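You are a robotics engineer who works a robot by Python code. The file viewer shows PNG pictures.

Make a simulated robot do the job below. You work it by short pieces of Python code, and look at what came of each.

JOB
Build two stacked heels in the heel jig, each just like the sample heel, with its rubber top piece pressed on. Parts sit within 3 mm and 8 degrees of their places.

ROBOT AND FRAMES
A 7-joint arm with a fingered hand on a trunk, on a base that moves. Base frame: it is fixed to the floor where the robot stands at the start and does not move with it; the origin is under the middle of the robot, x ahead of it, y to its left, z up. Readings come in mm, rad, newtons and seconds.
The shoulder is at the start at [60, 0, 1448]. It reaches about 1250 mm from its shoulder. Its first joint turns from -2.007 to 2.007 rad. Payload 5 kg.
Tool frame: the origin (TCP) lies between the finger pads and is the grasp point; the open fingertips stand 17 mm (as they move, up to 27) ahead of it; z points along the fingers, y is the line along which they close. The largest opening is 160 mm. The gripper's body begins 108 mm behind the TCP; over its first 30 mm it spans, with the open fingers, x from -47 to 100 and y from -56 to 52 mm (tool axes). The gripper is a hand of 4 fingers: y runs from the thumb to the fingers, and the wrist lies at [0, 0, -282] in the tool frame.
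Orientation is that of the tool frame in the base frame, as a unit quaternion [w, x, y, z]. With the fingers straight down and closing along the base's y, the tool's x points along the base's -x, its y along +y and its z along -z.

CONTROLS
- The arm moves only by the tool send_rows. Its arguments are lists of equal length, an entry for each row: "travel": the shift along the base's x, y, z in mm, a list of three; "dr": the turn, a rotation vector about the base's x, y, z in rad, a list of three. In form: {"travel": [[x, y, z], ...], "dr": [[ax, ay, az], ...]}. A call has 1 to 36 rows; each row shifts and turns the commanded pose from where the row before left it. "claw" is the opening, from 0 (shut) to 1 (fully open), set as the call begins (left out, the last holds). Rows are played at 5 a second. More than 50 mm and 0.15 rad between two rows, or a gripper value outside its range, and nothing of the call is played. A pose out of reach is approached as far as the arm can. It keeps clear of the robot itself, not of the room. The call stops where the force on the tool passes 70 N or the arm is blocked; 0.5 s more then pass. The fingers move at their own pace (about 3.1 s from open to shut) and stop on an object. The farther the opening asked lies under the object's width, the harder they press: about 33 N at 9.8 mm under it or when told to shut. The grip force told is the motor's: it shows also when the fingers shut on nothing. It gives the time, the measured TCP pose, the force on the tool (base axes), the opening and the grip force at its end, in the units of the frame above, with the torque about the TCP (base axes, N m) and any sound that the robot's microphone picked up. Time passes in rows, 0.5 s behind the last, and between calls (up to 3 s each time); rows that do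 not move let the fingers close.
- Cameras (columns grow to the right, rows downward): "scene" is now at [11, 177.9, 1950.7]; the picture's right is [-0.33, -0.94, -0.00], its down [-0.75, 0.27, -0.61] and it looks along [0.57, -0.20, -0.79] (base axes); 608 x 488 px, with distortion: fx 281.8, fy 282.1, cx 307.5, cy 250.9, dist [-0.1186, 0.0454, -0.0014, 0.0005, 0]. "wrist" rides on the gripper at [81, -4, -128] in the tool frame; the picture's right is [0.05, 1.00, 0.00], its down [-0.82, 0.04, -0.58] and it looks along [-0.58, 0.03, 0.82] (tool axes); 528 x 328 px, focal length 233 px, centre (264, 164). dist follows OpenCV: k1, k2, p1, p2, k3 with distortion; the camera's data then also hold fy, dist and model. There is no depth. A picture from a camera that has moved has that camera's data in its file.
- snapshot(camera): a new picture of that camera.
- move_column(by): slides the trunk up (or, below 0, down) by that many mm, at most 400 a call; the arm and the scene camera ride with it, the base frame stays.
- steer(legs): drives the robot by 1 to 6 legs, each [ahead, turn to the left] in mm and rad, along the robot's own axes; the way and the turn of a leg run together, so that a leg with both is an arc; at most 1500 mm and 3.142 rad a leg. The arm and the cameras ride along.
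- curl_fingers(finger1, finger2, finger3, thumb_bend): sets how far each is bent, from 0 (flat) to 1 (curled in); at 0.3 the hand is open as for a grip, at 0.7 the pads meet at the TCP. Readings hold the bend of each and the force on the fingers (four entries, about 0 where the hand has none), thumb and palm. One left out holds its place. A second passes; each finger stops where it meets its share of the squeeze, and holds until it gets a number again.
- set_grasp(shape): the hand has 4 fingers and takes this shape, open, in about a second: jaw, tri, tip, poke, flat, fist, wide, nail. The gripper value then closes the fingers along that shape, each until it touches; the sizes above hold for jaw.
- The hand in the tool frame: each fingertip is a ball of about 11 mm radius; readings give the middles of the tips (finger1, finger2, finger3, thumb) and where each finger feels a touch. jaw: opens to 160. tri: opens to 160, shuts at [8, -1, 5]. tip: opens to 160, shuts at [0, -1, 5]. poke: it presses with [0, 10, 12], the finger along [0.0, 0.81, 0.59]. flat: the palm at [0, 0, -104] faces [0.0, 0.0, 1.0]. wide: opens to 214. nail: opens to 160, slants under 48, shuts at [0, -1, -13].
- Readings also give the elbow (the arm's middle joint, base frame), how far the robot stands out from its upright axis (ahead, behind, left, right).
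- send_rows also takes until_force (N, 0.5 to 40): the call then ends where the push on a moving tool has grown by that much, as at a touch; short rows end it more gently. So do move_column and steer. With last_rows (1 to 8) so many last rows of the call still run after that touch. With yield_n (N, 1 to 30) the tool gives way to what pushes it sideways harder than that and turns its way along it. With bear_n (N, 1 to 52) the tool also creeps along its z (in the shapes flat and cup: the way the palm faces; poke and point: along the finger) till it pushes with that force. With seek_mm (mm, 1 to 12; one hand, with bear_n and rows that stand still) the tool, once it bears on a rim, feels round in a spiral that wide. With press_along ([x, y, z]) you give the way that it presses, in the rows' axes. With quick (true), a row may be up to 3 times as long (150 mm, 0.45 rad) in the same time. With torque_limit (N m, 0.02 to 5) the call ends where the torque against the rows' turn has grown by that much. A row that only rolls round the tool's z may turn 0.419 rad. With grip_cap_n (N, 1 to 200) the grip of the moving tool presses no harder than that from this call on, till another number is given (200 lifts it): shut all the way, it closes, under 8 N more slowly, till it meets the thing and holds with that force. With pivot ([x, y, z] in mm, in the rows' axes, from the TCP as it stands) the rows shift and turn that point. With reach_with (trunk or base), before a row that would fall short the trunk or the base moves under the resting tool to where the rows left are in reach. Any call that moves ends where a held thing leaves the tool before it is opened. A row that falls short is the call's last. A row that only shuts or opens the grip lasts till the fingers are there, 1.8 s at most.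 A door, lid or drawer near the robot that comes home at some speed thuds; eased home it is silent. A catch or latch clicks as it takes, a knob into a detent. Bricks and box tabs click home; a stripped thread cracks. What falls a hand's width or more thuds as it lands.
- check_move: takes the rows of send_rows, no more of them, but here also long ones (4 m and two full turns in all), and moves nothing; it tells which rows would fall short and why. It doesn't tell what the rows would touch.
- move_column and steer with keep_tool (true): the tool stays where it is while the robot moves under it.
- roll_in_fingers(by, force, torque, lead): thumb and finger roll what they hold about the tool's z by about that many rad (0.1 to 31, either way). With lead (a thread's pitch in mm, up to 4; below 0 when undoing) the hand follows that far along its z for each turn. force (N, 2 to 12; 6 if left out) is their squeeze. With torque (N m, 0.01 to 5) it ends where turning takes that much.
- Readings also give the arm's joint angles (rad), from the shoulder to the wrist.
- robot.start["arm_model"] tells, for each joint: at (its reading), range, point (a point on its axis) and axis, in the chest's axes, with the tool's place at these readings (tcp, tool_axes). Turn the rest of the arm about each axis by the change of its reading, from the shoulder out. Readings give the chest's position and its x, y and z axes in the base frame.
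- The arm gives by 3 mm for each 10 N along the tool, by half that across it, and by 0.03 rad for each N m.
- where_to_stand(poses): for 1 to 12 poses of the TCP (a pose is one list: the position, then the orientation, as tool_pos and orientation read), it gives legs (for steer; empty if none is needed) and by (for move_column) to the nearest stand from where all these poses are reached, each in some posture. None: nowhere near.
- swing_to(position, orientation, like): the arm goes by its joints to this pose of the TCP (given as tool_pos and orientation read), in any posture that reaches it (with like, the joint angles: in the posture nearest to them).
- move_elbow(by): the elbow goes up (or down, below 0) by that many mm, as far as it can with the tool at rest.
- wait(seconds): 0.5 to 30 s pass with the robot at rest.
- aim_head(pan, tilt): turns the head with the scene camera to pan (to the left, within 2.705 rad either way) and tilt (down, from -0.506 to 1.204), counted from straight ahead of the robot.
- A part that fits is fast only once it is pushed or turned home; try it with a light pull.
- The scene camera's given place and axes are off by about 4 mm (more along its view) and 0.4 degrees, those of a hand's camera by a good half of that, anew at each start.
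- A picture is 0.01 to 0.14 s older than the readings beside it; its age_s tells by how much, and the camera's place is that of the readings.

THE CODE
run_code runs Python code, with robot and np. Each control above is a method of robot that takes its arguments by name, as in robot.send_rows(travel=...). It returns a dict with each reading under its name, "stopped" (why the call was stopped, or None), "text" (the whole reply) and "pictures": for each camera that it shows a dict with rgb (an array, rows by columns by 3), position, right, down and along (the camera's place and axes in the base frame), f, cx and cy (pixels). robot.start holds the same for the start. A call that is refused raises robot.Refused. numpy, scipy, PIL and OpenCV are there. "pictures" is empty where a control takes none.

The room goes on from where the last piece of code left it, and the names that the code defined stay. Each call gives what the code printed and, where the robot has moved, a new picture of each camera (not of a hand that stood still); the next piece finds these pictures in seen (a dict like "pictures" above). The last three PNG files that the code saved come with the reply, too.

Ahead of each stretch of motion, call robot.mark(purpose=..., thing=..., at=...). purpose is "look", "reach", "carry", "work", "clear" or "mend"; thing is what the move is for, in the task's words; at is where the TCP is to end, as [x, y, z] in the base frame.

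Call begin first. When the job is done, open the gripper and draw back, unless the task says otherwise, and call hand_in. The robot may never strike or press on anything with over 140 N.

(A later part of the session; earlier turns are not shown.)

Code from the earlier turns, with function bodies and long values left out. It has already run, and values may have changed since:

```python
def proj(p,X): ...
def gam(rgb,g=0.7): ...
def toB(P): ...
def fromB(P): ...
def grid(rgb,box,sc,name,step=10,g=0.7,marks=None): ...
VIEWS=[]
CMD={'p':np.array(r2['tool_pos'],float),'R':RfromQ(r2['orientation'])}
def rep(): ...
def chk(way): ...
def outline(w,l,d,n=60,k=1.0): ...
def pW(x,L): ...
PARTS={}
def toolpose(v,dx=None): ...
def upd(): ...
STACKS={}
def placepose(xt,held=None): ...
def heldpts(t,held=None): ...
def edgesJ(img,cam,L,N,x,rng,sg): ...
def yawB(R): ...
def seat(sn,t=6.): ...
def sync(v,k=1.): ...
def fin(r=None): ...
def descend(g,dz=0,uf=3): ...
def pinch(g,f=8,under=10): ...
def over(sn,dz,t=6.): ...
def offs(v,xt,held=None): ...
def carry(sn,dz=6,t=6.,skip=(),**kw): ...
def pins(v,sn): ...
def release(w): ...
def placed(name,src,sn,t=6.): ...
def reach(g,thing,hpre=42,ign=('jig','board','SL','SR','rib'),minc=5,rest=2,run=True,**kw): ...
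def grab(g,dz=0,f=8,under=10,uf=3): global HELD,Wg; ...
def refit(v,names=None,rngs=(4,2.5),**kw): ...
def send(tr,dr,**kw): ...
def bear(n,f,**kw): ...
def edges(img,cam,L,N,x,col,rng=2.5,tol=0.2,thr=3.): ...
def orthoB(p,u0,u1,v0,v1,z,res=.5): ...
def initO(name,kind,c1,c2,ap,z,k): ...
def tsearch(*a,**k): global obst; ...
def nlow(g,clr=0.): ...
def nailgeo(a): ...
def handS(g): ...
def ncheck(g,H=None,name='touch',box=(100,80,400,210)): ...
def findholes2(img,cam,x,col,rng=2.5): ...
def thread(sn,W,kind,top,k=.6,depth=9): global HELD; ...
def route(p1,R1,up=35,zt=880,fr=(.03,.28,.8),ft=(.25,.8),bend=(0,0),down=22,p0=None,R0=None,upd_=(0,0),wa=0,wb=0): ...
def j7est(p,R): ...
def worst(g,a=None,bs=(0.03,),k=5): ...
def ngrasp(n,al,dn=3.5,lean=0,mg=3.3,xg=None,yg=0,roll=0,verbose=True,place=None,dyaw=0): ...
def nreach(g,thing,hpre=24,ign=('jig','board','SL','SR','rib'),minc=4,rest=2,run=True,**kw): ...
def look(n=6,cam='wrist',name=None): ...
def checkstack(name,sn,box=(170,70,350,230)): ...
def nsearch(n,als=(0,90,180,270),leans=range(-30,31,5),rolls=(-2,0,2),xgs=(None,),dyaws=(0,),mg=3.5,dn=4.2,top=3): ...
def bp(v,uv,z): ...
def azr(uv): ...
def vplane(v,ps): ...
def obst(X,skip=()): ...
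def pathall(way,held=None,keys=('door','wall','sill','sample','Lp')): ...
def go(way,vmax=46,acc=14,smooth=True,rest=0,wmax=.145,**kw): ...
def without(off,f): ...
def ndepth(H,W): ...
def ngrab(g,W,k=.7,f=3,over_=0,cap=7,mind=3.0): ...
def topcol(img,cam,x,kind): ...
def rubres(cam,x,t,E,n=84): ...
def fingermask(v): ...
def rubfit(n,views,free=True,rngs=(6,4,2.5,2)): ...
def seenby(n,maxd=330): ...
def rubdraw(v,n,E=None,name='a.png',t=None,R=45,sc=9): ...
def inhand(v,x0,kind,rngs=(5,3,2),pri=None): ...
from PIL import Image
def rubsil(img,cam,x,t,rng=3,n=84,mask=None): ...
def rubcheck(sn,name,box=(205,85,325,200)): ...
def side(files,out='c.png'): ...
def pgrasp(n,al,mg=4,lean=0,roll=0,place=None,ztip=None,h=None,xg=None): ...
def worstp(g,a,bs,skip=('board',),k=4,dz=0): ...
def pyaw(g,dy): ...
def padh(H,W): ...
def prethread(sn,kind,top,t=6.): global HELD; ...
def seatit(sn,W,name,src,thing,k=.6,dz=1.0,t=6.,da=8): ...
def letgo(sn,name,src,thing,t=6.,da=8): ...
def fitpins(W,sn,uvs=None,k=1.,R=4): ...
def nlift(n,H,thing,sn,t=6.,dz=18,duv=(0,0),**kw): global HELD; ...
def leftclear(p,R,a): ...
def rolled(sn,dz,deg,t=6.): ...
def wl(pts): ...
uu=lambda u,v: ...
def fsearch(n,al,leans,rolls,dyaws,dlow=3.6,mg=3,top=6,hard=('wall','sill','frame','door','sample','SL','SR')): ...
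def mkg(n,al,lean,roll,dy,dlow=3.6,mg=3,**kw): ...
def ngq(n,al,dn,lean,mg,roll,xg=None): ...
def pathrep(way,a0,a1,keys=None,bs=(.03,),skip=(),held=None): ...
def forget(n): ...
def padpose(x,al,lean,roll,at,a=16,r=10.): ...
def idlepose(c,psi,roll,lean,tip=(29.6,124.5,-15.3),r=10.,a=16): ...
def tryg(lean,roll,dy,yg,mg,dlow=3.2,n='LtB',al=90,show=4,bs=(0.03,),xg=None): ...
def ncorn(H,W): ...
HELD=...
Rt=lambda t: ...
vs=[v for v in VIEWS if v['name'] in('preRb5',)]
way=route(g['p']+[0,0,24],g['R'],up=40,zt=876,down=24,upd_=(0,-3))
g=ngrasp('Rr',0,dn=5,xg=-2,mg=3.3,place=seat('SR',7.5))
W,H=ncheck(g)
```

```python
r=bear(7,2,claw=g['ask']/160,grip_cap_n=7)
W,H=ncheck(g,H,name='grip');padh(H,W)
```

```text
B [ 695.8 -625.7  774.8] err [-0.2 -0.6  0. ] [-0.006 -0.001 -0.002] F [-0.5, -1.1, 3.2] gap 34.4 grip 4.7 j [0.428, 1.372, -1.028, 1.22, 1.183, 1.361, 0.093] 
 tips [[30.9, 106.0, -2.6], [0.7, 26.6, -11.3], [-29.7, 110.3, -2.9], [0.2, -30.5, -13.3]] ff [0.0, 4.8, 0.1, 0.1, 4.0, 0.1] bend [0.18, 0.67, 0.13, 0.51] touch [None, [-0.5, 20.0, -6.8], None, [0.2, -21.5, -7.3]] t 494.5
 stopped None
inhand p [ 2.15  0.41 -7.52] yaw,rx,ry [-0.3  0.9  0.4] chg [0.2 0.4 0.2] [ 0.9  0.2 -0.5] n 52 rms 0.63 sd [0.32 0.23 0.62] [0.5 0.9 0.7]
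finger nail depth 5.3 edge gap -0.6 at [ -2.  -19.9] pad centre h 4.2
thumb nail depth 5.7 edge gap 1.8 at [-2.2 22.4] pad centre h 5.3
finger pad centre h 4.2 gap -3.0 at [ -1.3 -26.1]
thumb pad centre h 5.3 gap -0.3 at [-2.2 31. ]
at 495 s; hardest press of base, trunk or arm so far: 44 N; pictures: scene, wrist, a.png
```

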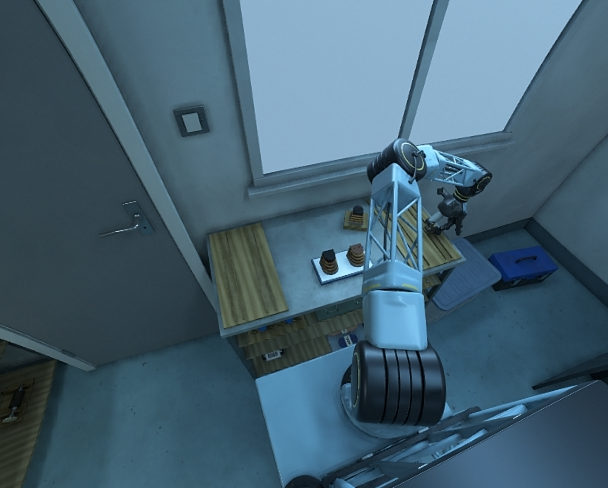

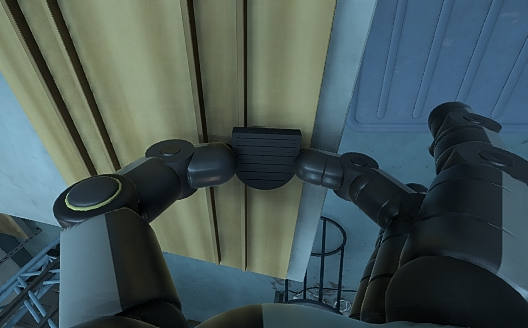

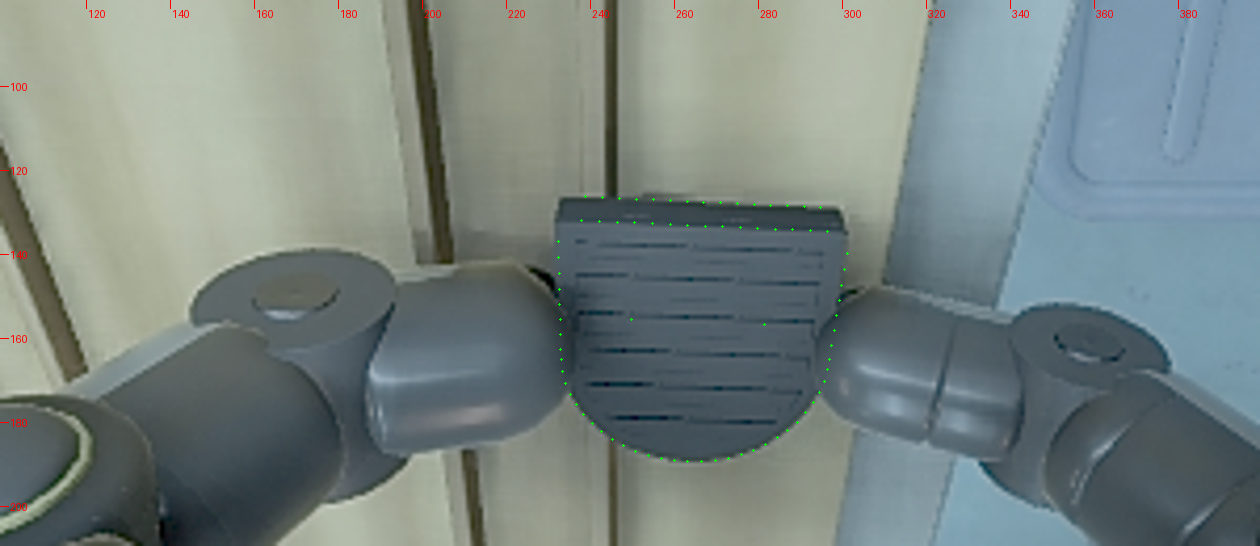

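```python
W=nlift('Rr',H,"rubber top piece of the right heel",'SR',t=7.5,dz=18);padh(HELD,W)
```

```text
B [ 696.  -625.6  791. ] err [ 0.1 -0.6 -1.8] [-0.006 -0.001 -0.002] F [0.2, -0.1, 0.2] gap 31.8 grip 7.3 j [0.424, 1.347, -1.033, 1.227, 1.166, 1.374, 0.094] 
 tips [[30.3, 94.9, 3.7], [-0.3, 27.2, -10.6], [-29.9, 101.2, 1.0], [0.6, -29.4, -14.8]] ff [0.1, 6.1, 0.0, 0.0, 6.0, 0.0] bend [0.27, 0.67, 0.2, 0.52] touch [None, [1.7, 20.0, -2.1], None, [3.3, -19.4, -1.6]] t 496.0
inhand p [ 2.34  0.39 -5.29] yaw,rx,ry [ 0.1  0.9 -1.3] chg [ 0.2 -0.   2.2] [ 0.  -1.7  0.5] n 58 rms 0.56 sd [0.22 0.1  0.42] [0.3 0.5 0.5]
finger nail depth 3.7 edge gap -0.1 at [ -2.5 -20.4] pad centre h 5.8
thumb nail depth 1.8 edge gap 0.8 at [-2.3 21.3] pad centre h 9.1
finger pad centre h 5.8 gap -1.5 at [ -2.6 -26.7]
thumb pad centre h 9.1 gap 1.1 at [-1.5 29.9]
at 496 s; hardest press of base, trunk or arm so far: 44 N; pictures: scene, wrist, a.png
```

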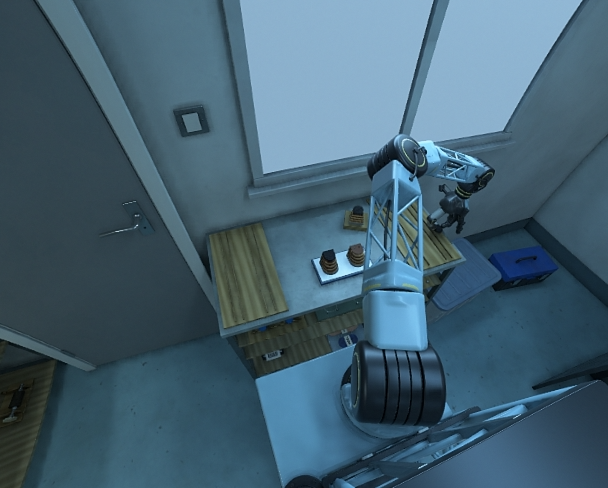

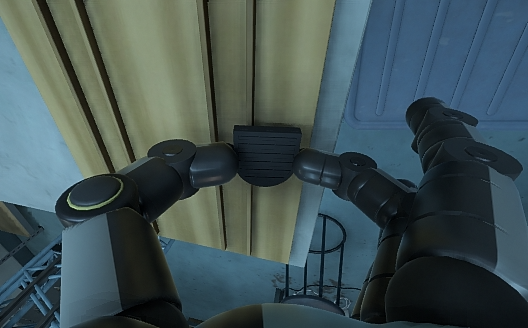

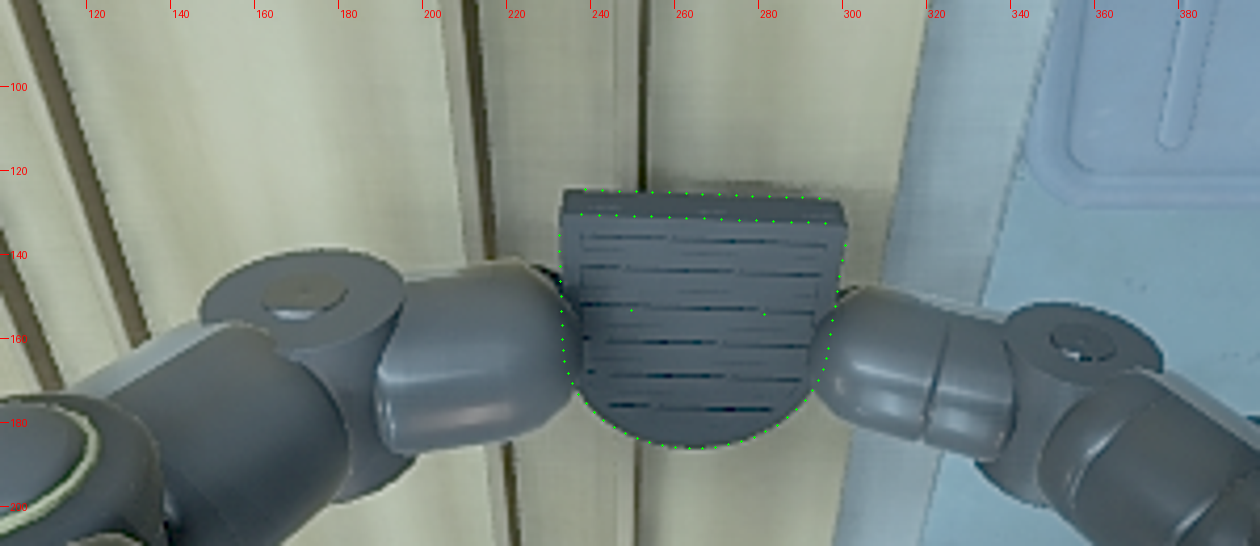

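```python
Hlift=HELD
sync(W,.5);way,pc=carry('SR',dz=5,t=7.5,up=48,zt=885)
res=pathrep(way,38,38,held=heldpts(7.5),bs=(.03,.27));chk(way)
pp,pRr=placepose(seat('SR',7.5));print('place clear',leftclear(pp,pRr,34),leftclear(pp,pRr,46))
assert min(v[0] for k,v in res.items() if v[1]>.02)>8
r=go(way,vmax=36,acc=9,rest=2);fin()
W,H2=rubcheck('SR','rubR0')
```

```text
true-cmd [ 0.05 -0.18 -1.98] [-0.0055 -0.0018 -0.0014]
roll 0.68 (j5+j7 now 1.26) -> 1.2 turn 0 res [-13.  -2.   0.]
[('SR', (9.3, 1.0)), ('board', (15.1, 0.0)), ('rib', (15.3, 0.0)), ('SL', (28.4, 1.0))] 13
[('SR', (9.3, 1.0, 111)), ('board', (15.1, 0.0, 125)), ('rib', (15.3, 0.0, 117)), ('SL', (27.9, 1.0, 17))]
every row is in reach
fingertips at the last pose, as now bent (base frame): [[776.0, -137.0, 841.0], [732.0, -77.0, 856.0], [719.0, -157.0, 845.0], [719.0, -22.0, 858.0]]
place clear (24.9, [0.0, -57.0, -36.0, 18.0]) (19.9, [0.0, -57.0, -24.0, 17.0])
B [ 688.  -237.8  843.5] err [ 0.3 -0.9 -1.6] [0.002 0.002 0.002] F [0.0, 0.7, 0.3] gap 31.8 grip 7.0 j [-0.487, 1.079, -1.171, 2.128, 1.274, 0.99, 0.159] 
 tips [[30.3, 94.9, 3.7], [-0.3, 27.2, -10.6], [-30.2, 99.6, 2.8], [0.6, -29.4, -14.8]] ff [0.0, 6.2, 0.0, 0.0, 5.9, 0.0] bend [0.27, 0.67, 0.23, 0.52] touch [None, [1.9, 20.4, -1.0], None, [3.2, -19.6, -2.0]] t 499.9
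inhand p [ 3.   -0.02 -6.04] yaw,rx,ry [ 0.5 -0.3 -2.4] chg [ 0.7 -0.4 -0.8] [-1.2 -1.2  0.4] n 50 rms 0.7 sd [0.28 0.13 0.51] [0.3 0.6 0.5]
{'J': (39, 0, 0.29), 'JL': (22, 0, 0.32)} HE [ 1.6495 -1.4689 -1.6492  0.0005  0.0019  0.0015  0.0661]
vs seat: part vs target [-0.3  -0.2   8.34] rot(part axes) [0.17 0.11 0.03]
refit: part vs target [0.39 0.19 9.07] rot(part axes) [-0.99 -1.06  0.41]
true-cmd [-0.31 -0.19 -1.65] [0.0025 0.0026 0.0005]
at 500 s; hardest press of base, trunk or arm so far: 44 N; pictures: scene, wrist, a.png
```

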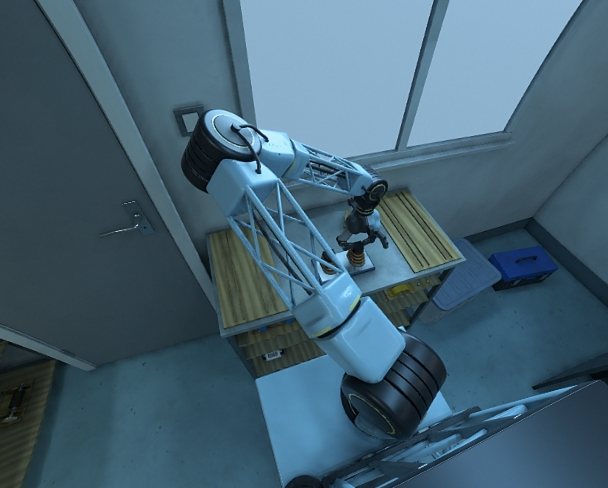

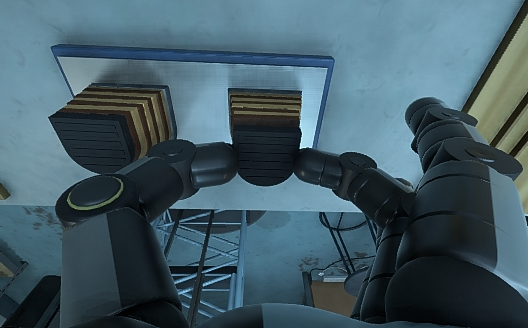

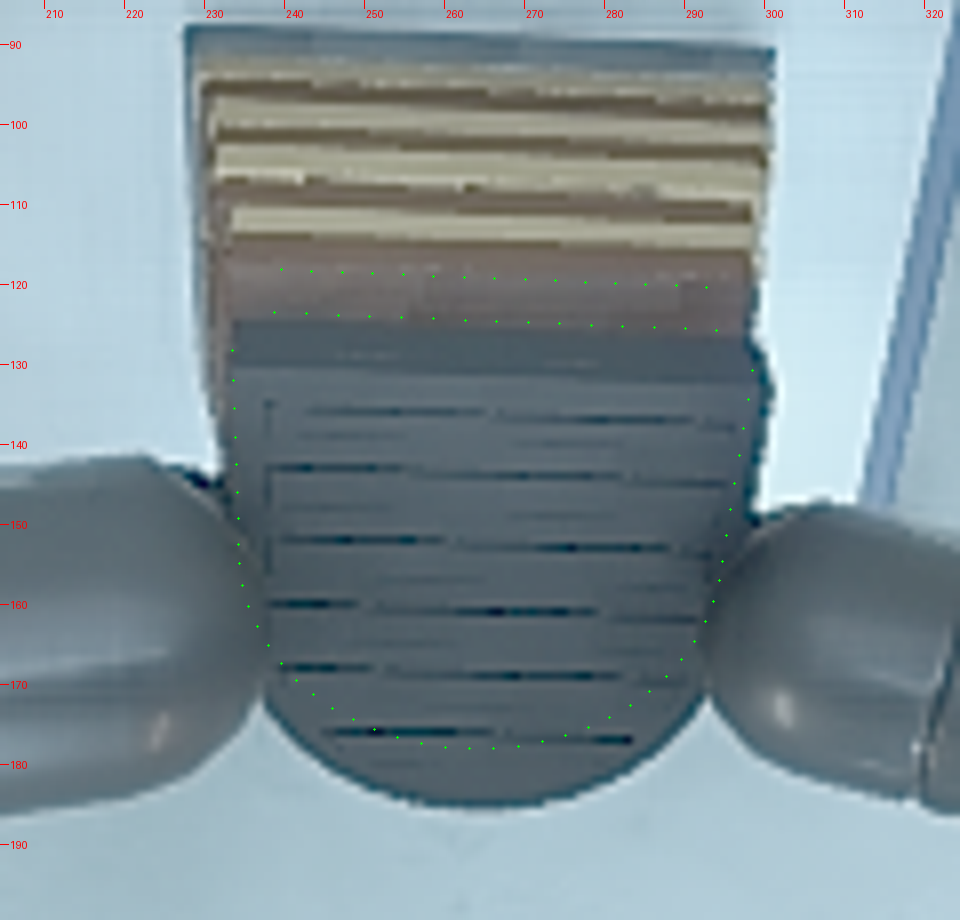

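```python
robot.mark(purpose="carry",thing="rubber top piece of the right heel",at=placepose(seat('SR',7.5))[0].tolist())
p,R=toolpose(W);ps,pRr=placepose(seat('SR',7.5));dz=p[2]-ps[2]+1.0;print(dz)
r=send([[0,0,-dz/6]]*6,np.zeros((6,3)),until_force=2.5);rep();fin()
W,H2=rubcheck('SR','rubR1')
```

```text
9.348286090587635
STOPPED stopped in row 6: the force on the tool changed by as much as was asked; the commanded pose now lies on the row's line, as far along as the tool got
B [ 686.7 -237.8  835.9] err [-0.9 -0.9  0. ] [0.002 0.002 0.002] F [0.3, 0.2, -1.2] gap 32.4 grip 6.5 j [-0.48, 1.084, -1.157, 2.126, 1.285, 0.979, 0.154] 
 tips [[30.3, 94.9, 3.7], [-0.1, 27.4, -12.4], [-30.2, 99.6, 2.8], [0.6, -29.4, -14.8]] ff [0.1, 5.8, 0.1, 0.1, 5.8, 0.0] bend [0.27, 0.67, 0.23, 0.52] touch [None, [1.5, 20.3, -1.3], None, [1.9, -20.5, -2.5]] t 501.7
inhand p [ 2.58  0.05 -5.09] yaw,rx,ry [-0.7 -0.3 -0.9] chg [ 0.2 -0.3  0.2] [-1.2  0.3 -0.8] n 58 rms 0.94 sd [0.2  0.11 0.37] [0.3 0.6 0.5]
{'J': (39, 0, 0.28), 'JL': (21, 0, 0.29)} HE [ 1.6527 -1.4715 -1.6493  0.0005  0.0019  0.0015  0.069 ]
vs seat: part vs target [-0.05 -0.21  1.29] rot(part axes) [0.16 0.09 0.01]
refit: part vs target [0.2  0.12 1.08] rot(part axes) [-1.06  0.41 -0.79]
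true-cmd [-0.05 -0.2   0.46] [0.0024 0.0022 0.0001]
at 502 s; hardest press of base, trunk or arm so far: 44 N; pictures: scene, wrist, a.png
```

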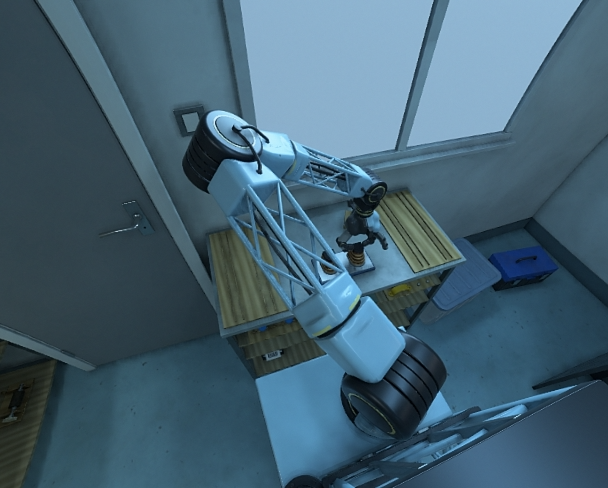

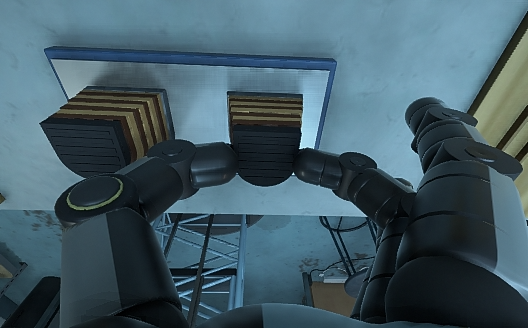

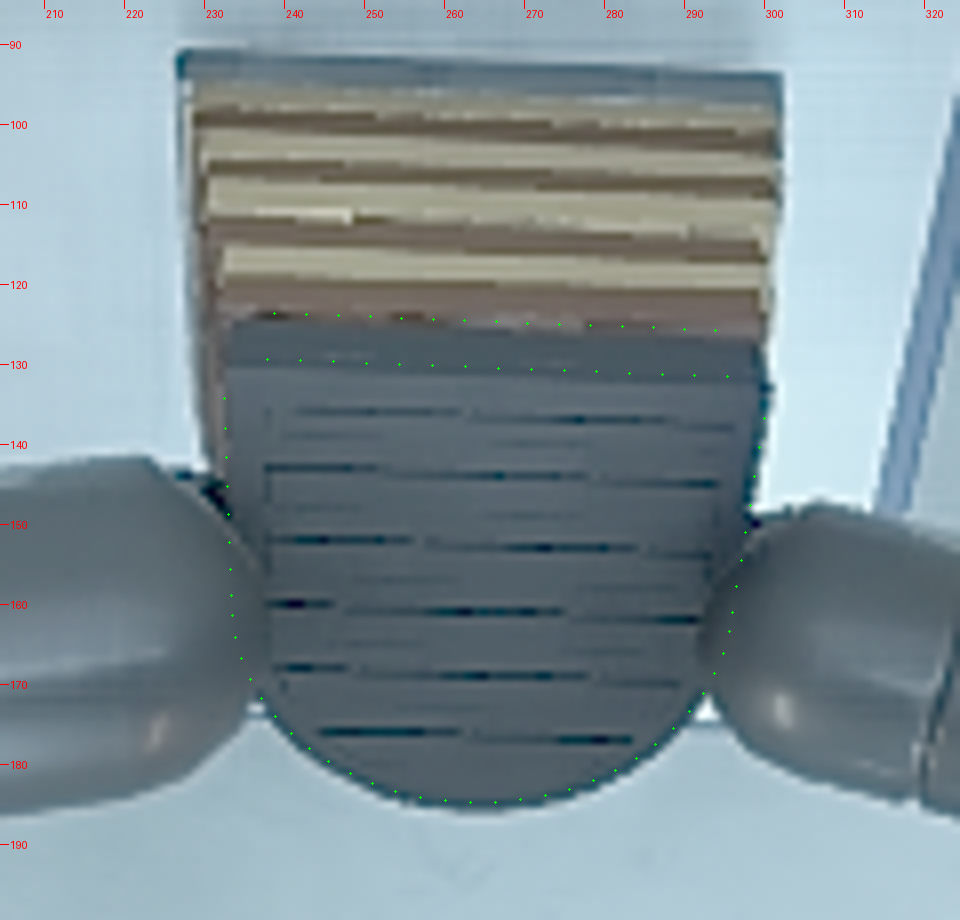

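```python
robot.mark(purpose="work",thing="rubber top piece of the right heel (press it on)",at=(CMD['p']-[0,0,1]).tolist())
r=bear(8,20,grip_cap_n=22,press_along=[0,0,-1]);print(r['text'][-600:])
W,H2=rubcheck('SR','rubR2')
```

```text
B [ 687.5 -237.7  834.1] err [-0.2 -0.8  0. ] [ 0.001 -0.002  0.   ] F [-1.3, 1.3, 20.2] gap 33.2 grip 22.4 j [-0.476, 1.082, -1.15, 2.126, 1.29, 0.974, 0.152] 
 tips [[30.4, 95.9, 3.8], [-0.1, 27.4, -12.4], [-29.5, 94.9, 4.5], [0.6, -29.4, -14.8]] ff [0.0, 23.9, 0.0, 0.0, 26.2, 0.1] bend [0.26, 0.67, 0.26, 0.52] touch [None, [1.9, 20.2, -3.4], None, [1.6, -20.1, -2.4]] t 503.5
 stopped None
[-29.5, 94.9, 4.5], [0.6, -29.4, -14.8]]
touch: [-, [1.9, 20.2, -3.4], -, [1.6, -20.1, -2.4]]
joint angles: [-0.476, 1.082, -1.15, 2.126, 1.29, 0.974, 0.152]
elbow: [557.4, 302.9, 1362.1]
joints allow a turn about the tool's z of: [2.793, -5.236]
trunk travel left (down, up): [-499.0, 491.0]
robot x, y, heading: [137.2, 16.8, 0.257]
stands out: [663.0, 310.0, 350.0, 350.0]
chest position: [136.2, 17.6, 1143.9]
chest axes: [[0.9673, 0.2536, 0.0007], [-0.2536, 0.9673, -0.0005], [-0.0008, 0.0003, 1.0]]
head pan, tilt: [-0.34, 0.918]
hardest press of base, trunk or arm so far: 44 N
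stops so far: 1
inhand p [ 2.31  0.23 -5.68] yaw,rx,ry [-0.6 -0.1 -0.4] chg [-0.  -0.2 -0.4] [-1.1  0.8 -0.7] n 60 rms 0.8 sd [0.19 0.1  0.35] [0.3 0.6 0.4]
{'J': (38, 0, 0.29), 'JL': (20, 0, 0.34)} HE [ 1.6537 -1.4724 -1.6493  0.0005  0.0019  0.0015  0.0691]
vs seat: part vs target [ 0.37 -0.13  0.07] rot(part axes) [ 0.08 -0.07 -0.01]
refit: part vs target [0.35 0.04 0.47] rot(part axes) [-0.97  0.76 -0.69]
true-cmd [ 0.37 -0.12  1.04] [ 0.0017 -0.0008 -0.0002]
at 504 s; hardest press of base, trunk or arm so far: 44 N; pictures: scene, wrist, a.png
```

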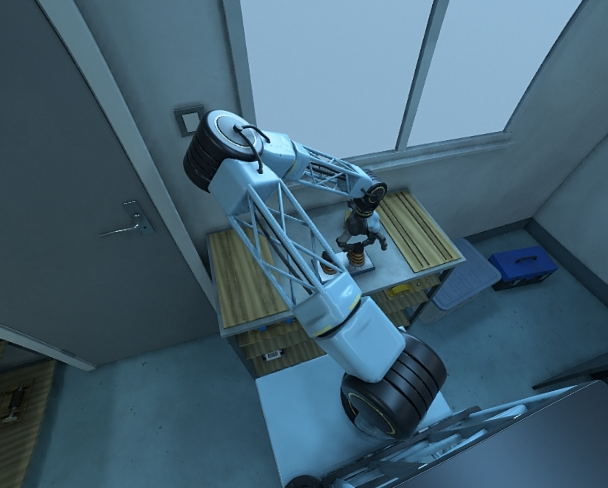

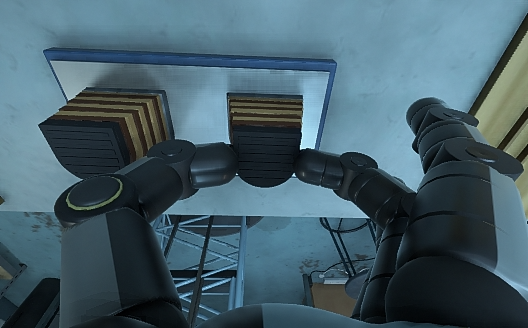

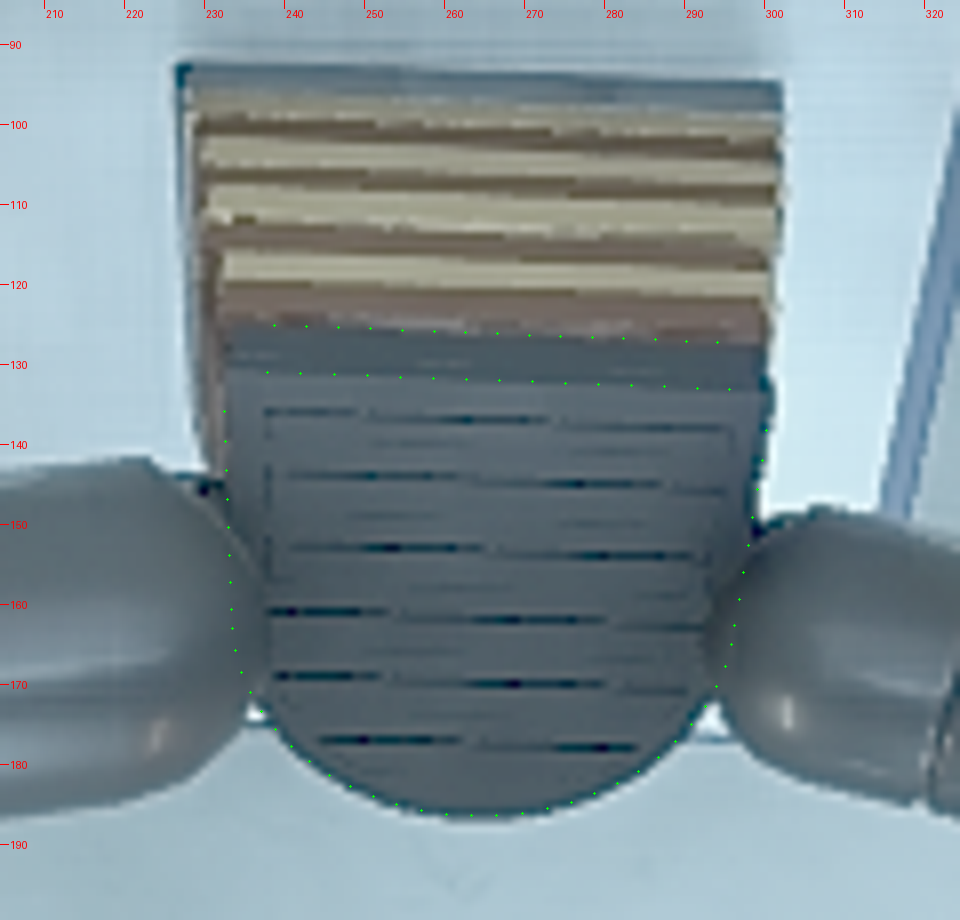

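```python
r=bear(9,40,grip_cap_n=40,claw=18/160,press_along=[0,0,-1]);print([l for l in r['text'].split('\n') if 'sound' in l or 'hardest' in l or 'click' in l])
W,H2=rubcheck('SR','rubR3')
```

```text
B [ 688.7 -238.1  832.8] err [ 1.  -1.2  0. ] [ 0.003 -0.002 -0.   ] F [0.4, 3.3, 39.4] gap 36.2 grip 32.6 j [-0.469, 1.082, -1.141, 2.124, 1.297, 0.969, 0.145] 
 tips [[30.0, 95.1, 4.6], [0.0, 26.4, -14.3], [-29.5, 94.9, 4.5], [0.1, -29.5, -16.0]] ff [0.1, 42.7, 0.0, 0.0, 46.1, 0.0] bend [0.27, 0.68, 0.26, 0.51] touch [None, [1.1, 19.8, -4.5], None, [1.3, -20.3, -4.7]] t 505.9
 stopped None
['hardest press of base, trunk or arm so far: 44 N']
inhand p [ 2.72  0.69 -8.6 ] yaw,rx,ry [1.  2.3 0. ] chg [ 0.4  0.3 -3.3] [1.4 1.3 0.8] n 55 rms 0.74 sd [0.35 0.19 0.65] [0.5 0.8 0.7]
{'J': (40, 0, 0.5), 'JL': (21, 0, 0.64)} HE [ 1.6557 -1.4726 -1.6493  0.0005  0.0019  0.0015  0.0716]
vs seat: part vs target [ 0.39 -0.44 -2.48] rot(part axes) [ 0.2  -0.24 -0.  ]
refit: part vs target [ 0.82 -0.71  0.83] rot(part axes) [1.62 1.07 0.85]
true-cmd [ 0.41 -0.43 -0.22] [ 0.0044 -0.0033 -0.    ]
at 506 s; hardest press of base, trunk or arm so far: 44 N; pictures: scene, wrist, a.png
```

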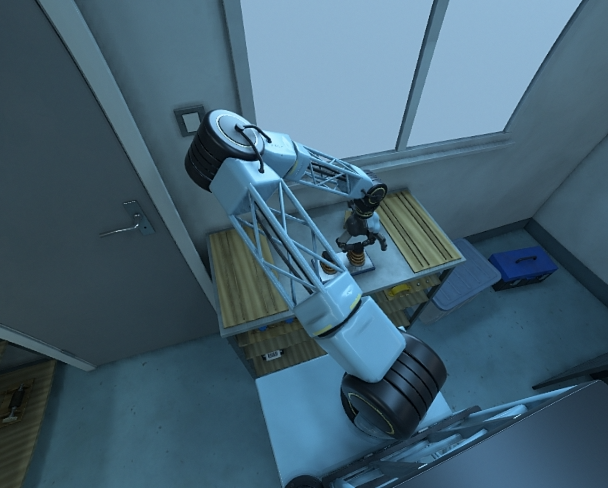

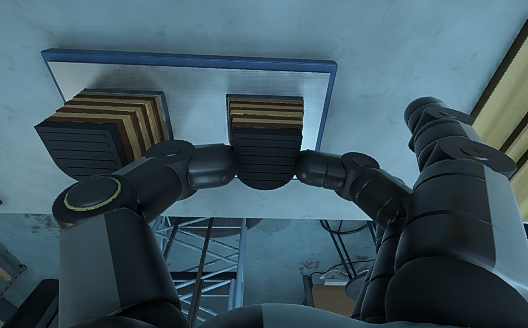

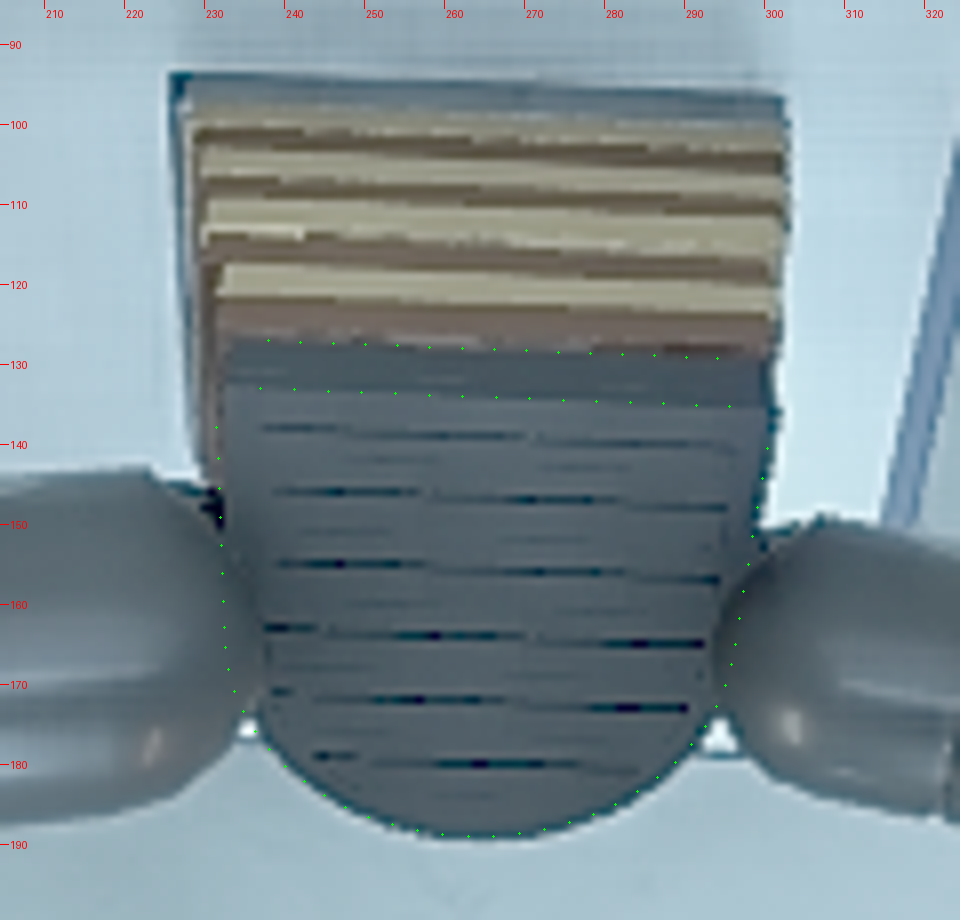

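```python
r=bear(9,1,grip_cap_n=14,press_along=[0,0,-1])
Wa=look(8,name='rubR4');upd();refit(Wa,names=['J','JL'],rngs=(3,2));za=toolpose(Wa)[0][2]
robot.mark(purpose="work",thing="rubber top piece of the right heel (light pull to check)",at=(CMD['p']+[0,0,4.5]).tolist())
r=send([[0,0,1.5]]*3+[[0,0,0]]*4,np.zeros((7,3)));rep();fin();print([l for l in r['text'].split('\n') if 'mean' in l or 'sound' in l])
Wb=look(8,name='rubR5');upd();refit(Wb,names=['J','JL'],rngs=(3,2));print('rose',toolpose(Wb)[0][2]-za)
grid(Wa['rgb'],(215,80,315,200),6,'l.png',g=.45);grid(Wb['rgb'],(215,80,315,200),6,'r.png',g=.45);side(['l.png','r.png'],'a.png')
```

```text
B [ 688.  -237.   835.7] err [ 0.3 -0.1  0. ] [0.002 0.002 0.002] F [0.4, -0.4, 0.7] gap 31.5 grip 14.5 j [-0.475, 1.075, -1.147, 2.126, 1.279, 0.969, 0.157] 
 tips [[30.0, 95.1, 4.6], [0.2, 26.4, -11.6], [-30.5, 93.9, 4.9], [-0.4, -28.7, -14.3]] ff [0.0, 12.9, 0.0, 0.0, 12.3, 0.0] bend [0.27, 0.67, 0.27, 0.52] touch [None, [-0.7, 19.4, -2.7], None, [0.9, -20.5, -3.9]] t 507.9
 stopped None
{'J': (40, 0, 0.29), 'JL': (21, 0, 0.31)} HE [ 1.6534 -1.4733 -1.6493  0.0005  0.0019  0.0015  0.0733]
B [ 687.2 -236.6  838.7] err [-0.5  0.3 -1.5] [0.002 0.002 0.002] F [0.8, 0.4, -1.7] gap 31.2 grip 14.0 j [-0.476, 1.072, -1.15, 2.126, 1.274, 0.969, 0.161] 
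 tips [[30.0, 95.1, 4.6], [0.0, 25.4, -11.5], [-29.9, 93.4, 4.5], [-0.4, -28.7, -14.3]] ff [0.1, 12.2, 0.1, 0.1, 11.9, 0.0] bend [0.27, 0.67, 0.27, 0.52] touch [None, [-0.3, 20.5, -2.1], None, [0.5, -21.2, -3.1]] t 509.4
['mean force: [0.0, 0.19, -1.53]']
{'J': (40, 0, 0.29), 'JL': (18, 0, 0.29)} HE [ 1.6548 -1.469  -1.6492  0.0005  0.0019  0.0015  0.0757]
rose 2.5208983638009386
at 509 s; hardest press of base, trunk or arm so far: 44 N; pictures: scene, wrist, a.png
```

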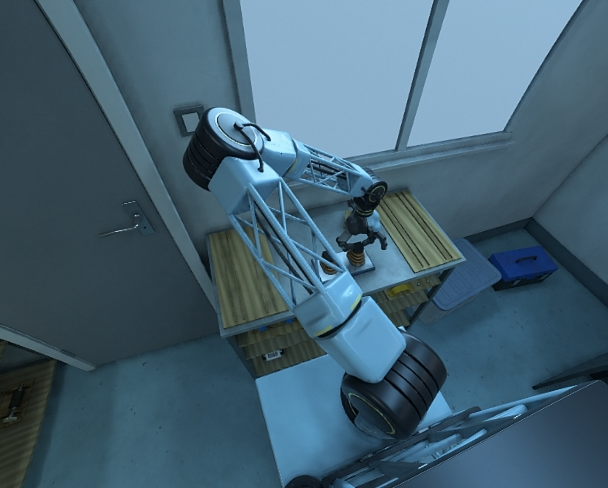

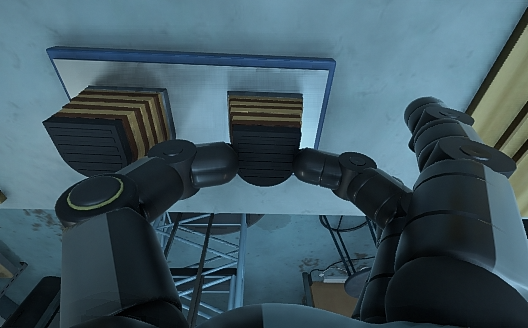

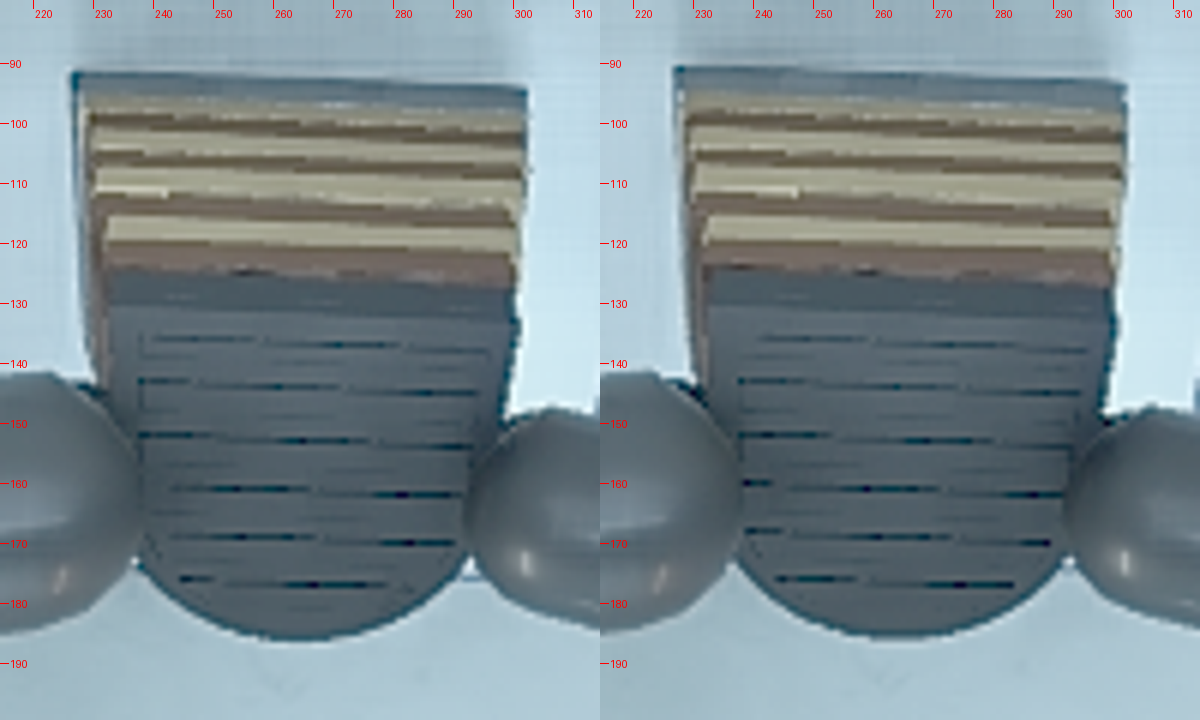

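```python
robot.mark(purpose="carry",thing="finished right heel (back into its pocket)",at=(CMD['p']-[0,0,4.5]).tolist())
r=send([[0,0,-1.5]]*5,np.zeros((5,3)),until_force=4);rep();fin()
assert r['stopped']
robot.mark(purpose="clear",thing="finished right heel",at=(CMD['p']+[0,0,120]).tolist())
r=send([[0,0,0]]*3,np.zeros((3,3)),claw=46/160);rep();fin()
W=look(8,name='rubR6');upd();refit(W,names=['J','JL'],rngs=(3,2));STACKS['SR'][1]=56.
x=np.r_[STACKS['SR'][0][:2],784.8+56,STACKS['SR'][0][3],0,0,41.1,43.6,16];L=outline(*x[6:9])[0]
grid(W['rgb'],(205,80,325,200),8,'a.png',step=10,marks=[proj(W['cam'],pW(x,L))],g=.45)
```

```text
STOPPED stopped in row 5: the force on the tool changed by as much as was asked; the commanded pose now lies on the row's line, as far along as the tool got
B [ 686.7 -236.5  836. ] err [-1.   0.4  0. ] [0.002 0.002 0.002] F [0.2, 0.4, 0.8] gap 31.2 grip 14.2 j [-0.475, 1.072, -1.145, 2.128, 1.276, 0.965, 0.159] 
 tips [[30.0, 95.1, 4.6], [0.0, 25.4, -11.5], [-29.9, 93.4, 4.5], [-0.4, -28.7, -14.3]] ff [0.0, 13.0, 0.0, 0.0, 13.0, 0.1] bend [0.27, 0.67, 0.27, 0.52] touch [None, [0.6, 20.9, -2.4], None, [1.1, -21.3, -2.7]] t 510.8
B [ 686.7 -236.5  835.8] err [-1.   0.4 -0.2] [0.002 0.002 0.002] F [0.6, 0.0, -0.3] gap 47.3 grip 0.1 j [-0.475, 1.072, -1.143, 2.128, 1.278, 0.965, 0.159] 
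 tips [[30.8, 123.6, -13.8], [0.3, 32.2, -11.4], [-30.3, 124.6, -15.3], [0.3, -36.0, -13.7]] ff [0.0, 0.0, 0.0, 0.1, 0.0, 0.0] bend [0.02, 0.63, 0.02, 0.46] touch None t 512.6
{'J': (40, 0, 0.27), 'JL': (23, 0, 0.33)} HE [ 1.6551 -1.4673 -1.6492  0.0005  0.0019  0.0015  0.0741]
at 513 s; hardest press of base, trunk or arm so far: 44 N; pictures: scene, wrist, a.png
```

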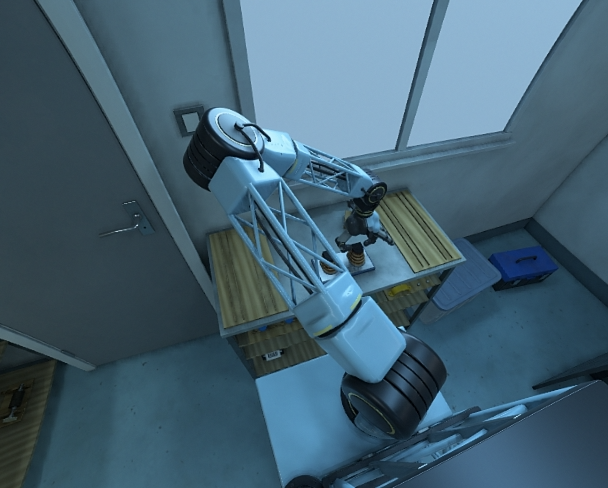

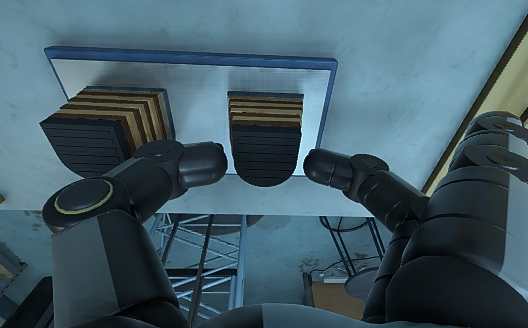

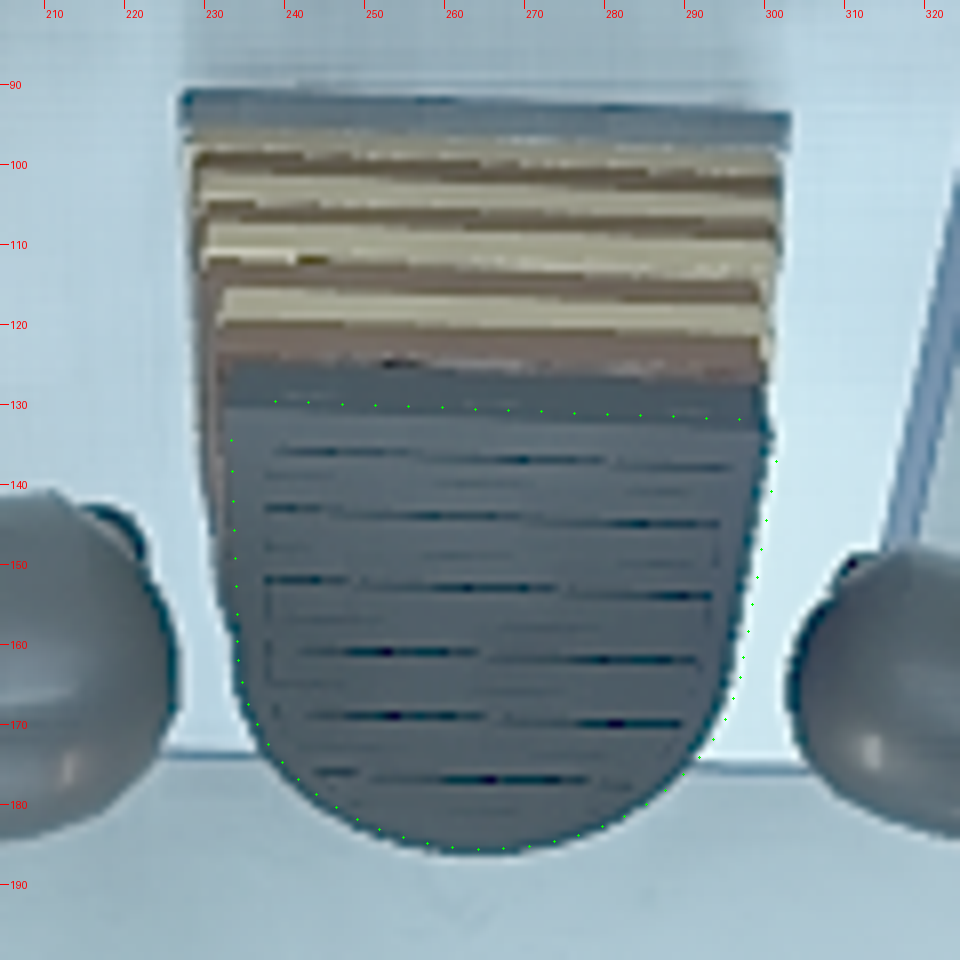

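```python
p0=CMD['p'].copy();pe=p0+fromB([15,45,165])
robot.mark(purpose="clear",thing="finished heels",at=pe.tolist())
way=[(p0+[0,0,55],CMD['R']),(pe,CMD['R'])];chk(way);pathrep([(p0+[0,0,55],CMD['R'])],47,47)
r=go([(p0+[0,0,55],CMD['R'])],vmax=20,acc=7)
pathrep([(pe,CMD['R'])],47,160)
r=go([(p0+fromB([2,4,90]),CMD['R']),(pe,CMD['R'])],vmax=22,acc=7,claw=1.0,rest=4);fin()
W=look(10,name='final');upd();Image.fromarray(gam(W['rgb'],.6)).resize((1320,820),Image.BICUBIC).save('a.png')
S=look(8,cam='scene',name='s_end');grid(S['rgb'],(195,175,475,335),4.6,'b.png',step=20,g=.6)
```

```text
every row is in reach
fingertips at the last pose, as now bent (base frame): [[786.0, -117.0, 1017.0], [736.0, -35.0, 1014.0], [727.0, -131.0, 1019.0], [721.0, 32.0, 1015.0]]
[('SR', (3.6, 0.0, 6)), ('SL', (19.2, 0.0, 17))]
B [ 688.4 -236.   890.8] err [ 0.7  0.9 -0.2] [0.003 0.    0.002] F [-0.2, -0.5, 0.8] gap 47.3 grip 0.1 j [-0.522, 1.009, -1.236, 2.128, 1.175, 1.018, 0.213] 
[('SL', (29.5, 0.0, 1))]
B [ 701.6 -191.2 1001.3] err [-1.1  0.7  0.3] [0.002 0.002 0.002] F [0.4, 0.0, 0.2] gap 159.9 grip 0.1 j [-0.707, 0.908, -1.431, 2.091, 0.988, 1.155, 0.396] 
 tips [[30.0, 124.9, -15.7], [0.1, 91.3, 6.2], [-29.9, 124.2, -15.4], [0.2, -93.7, 3.3]] ff [0.1, 0.1, 0.0, 0.0, 0.0, 0.0] bend [0.01, 0.3, 0.01, 0.27] touch None t 516.4
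at 516 s; hardest press of base, trunk or arm so far: 44 N; pictures: scene, wrist, a.png, b.png
```

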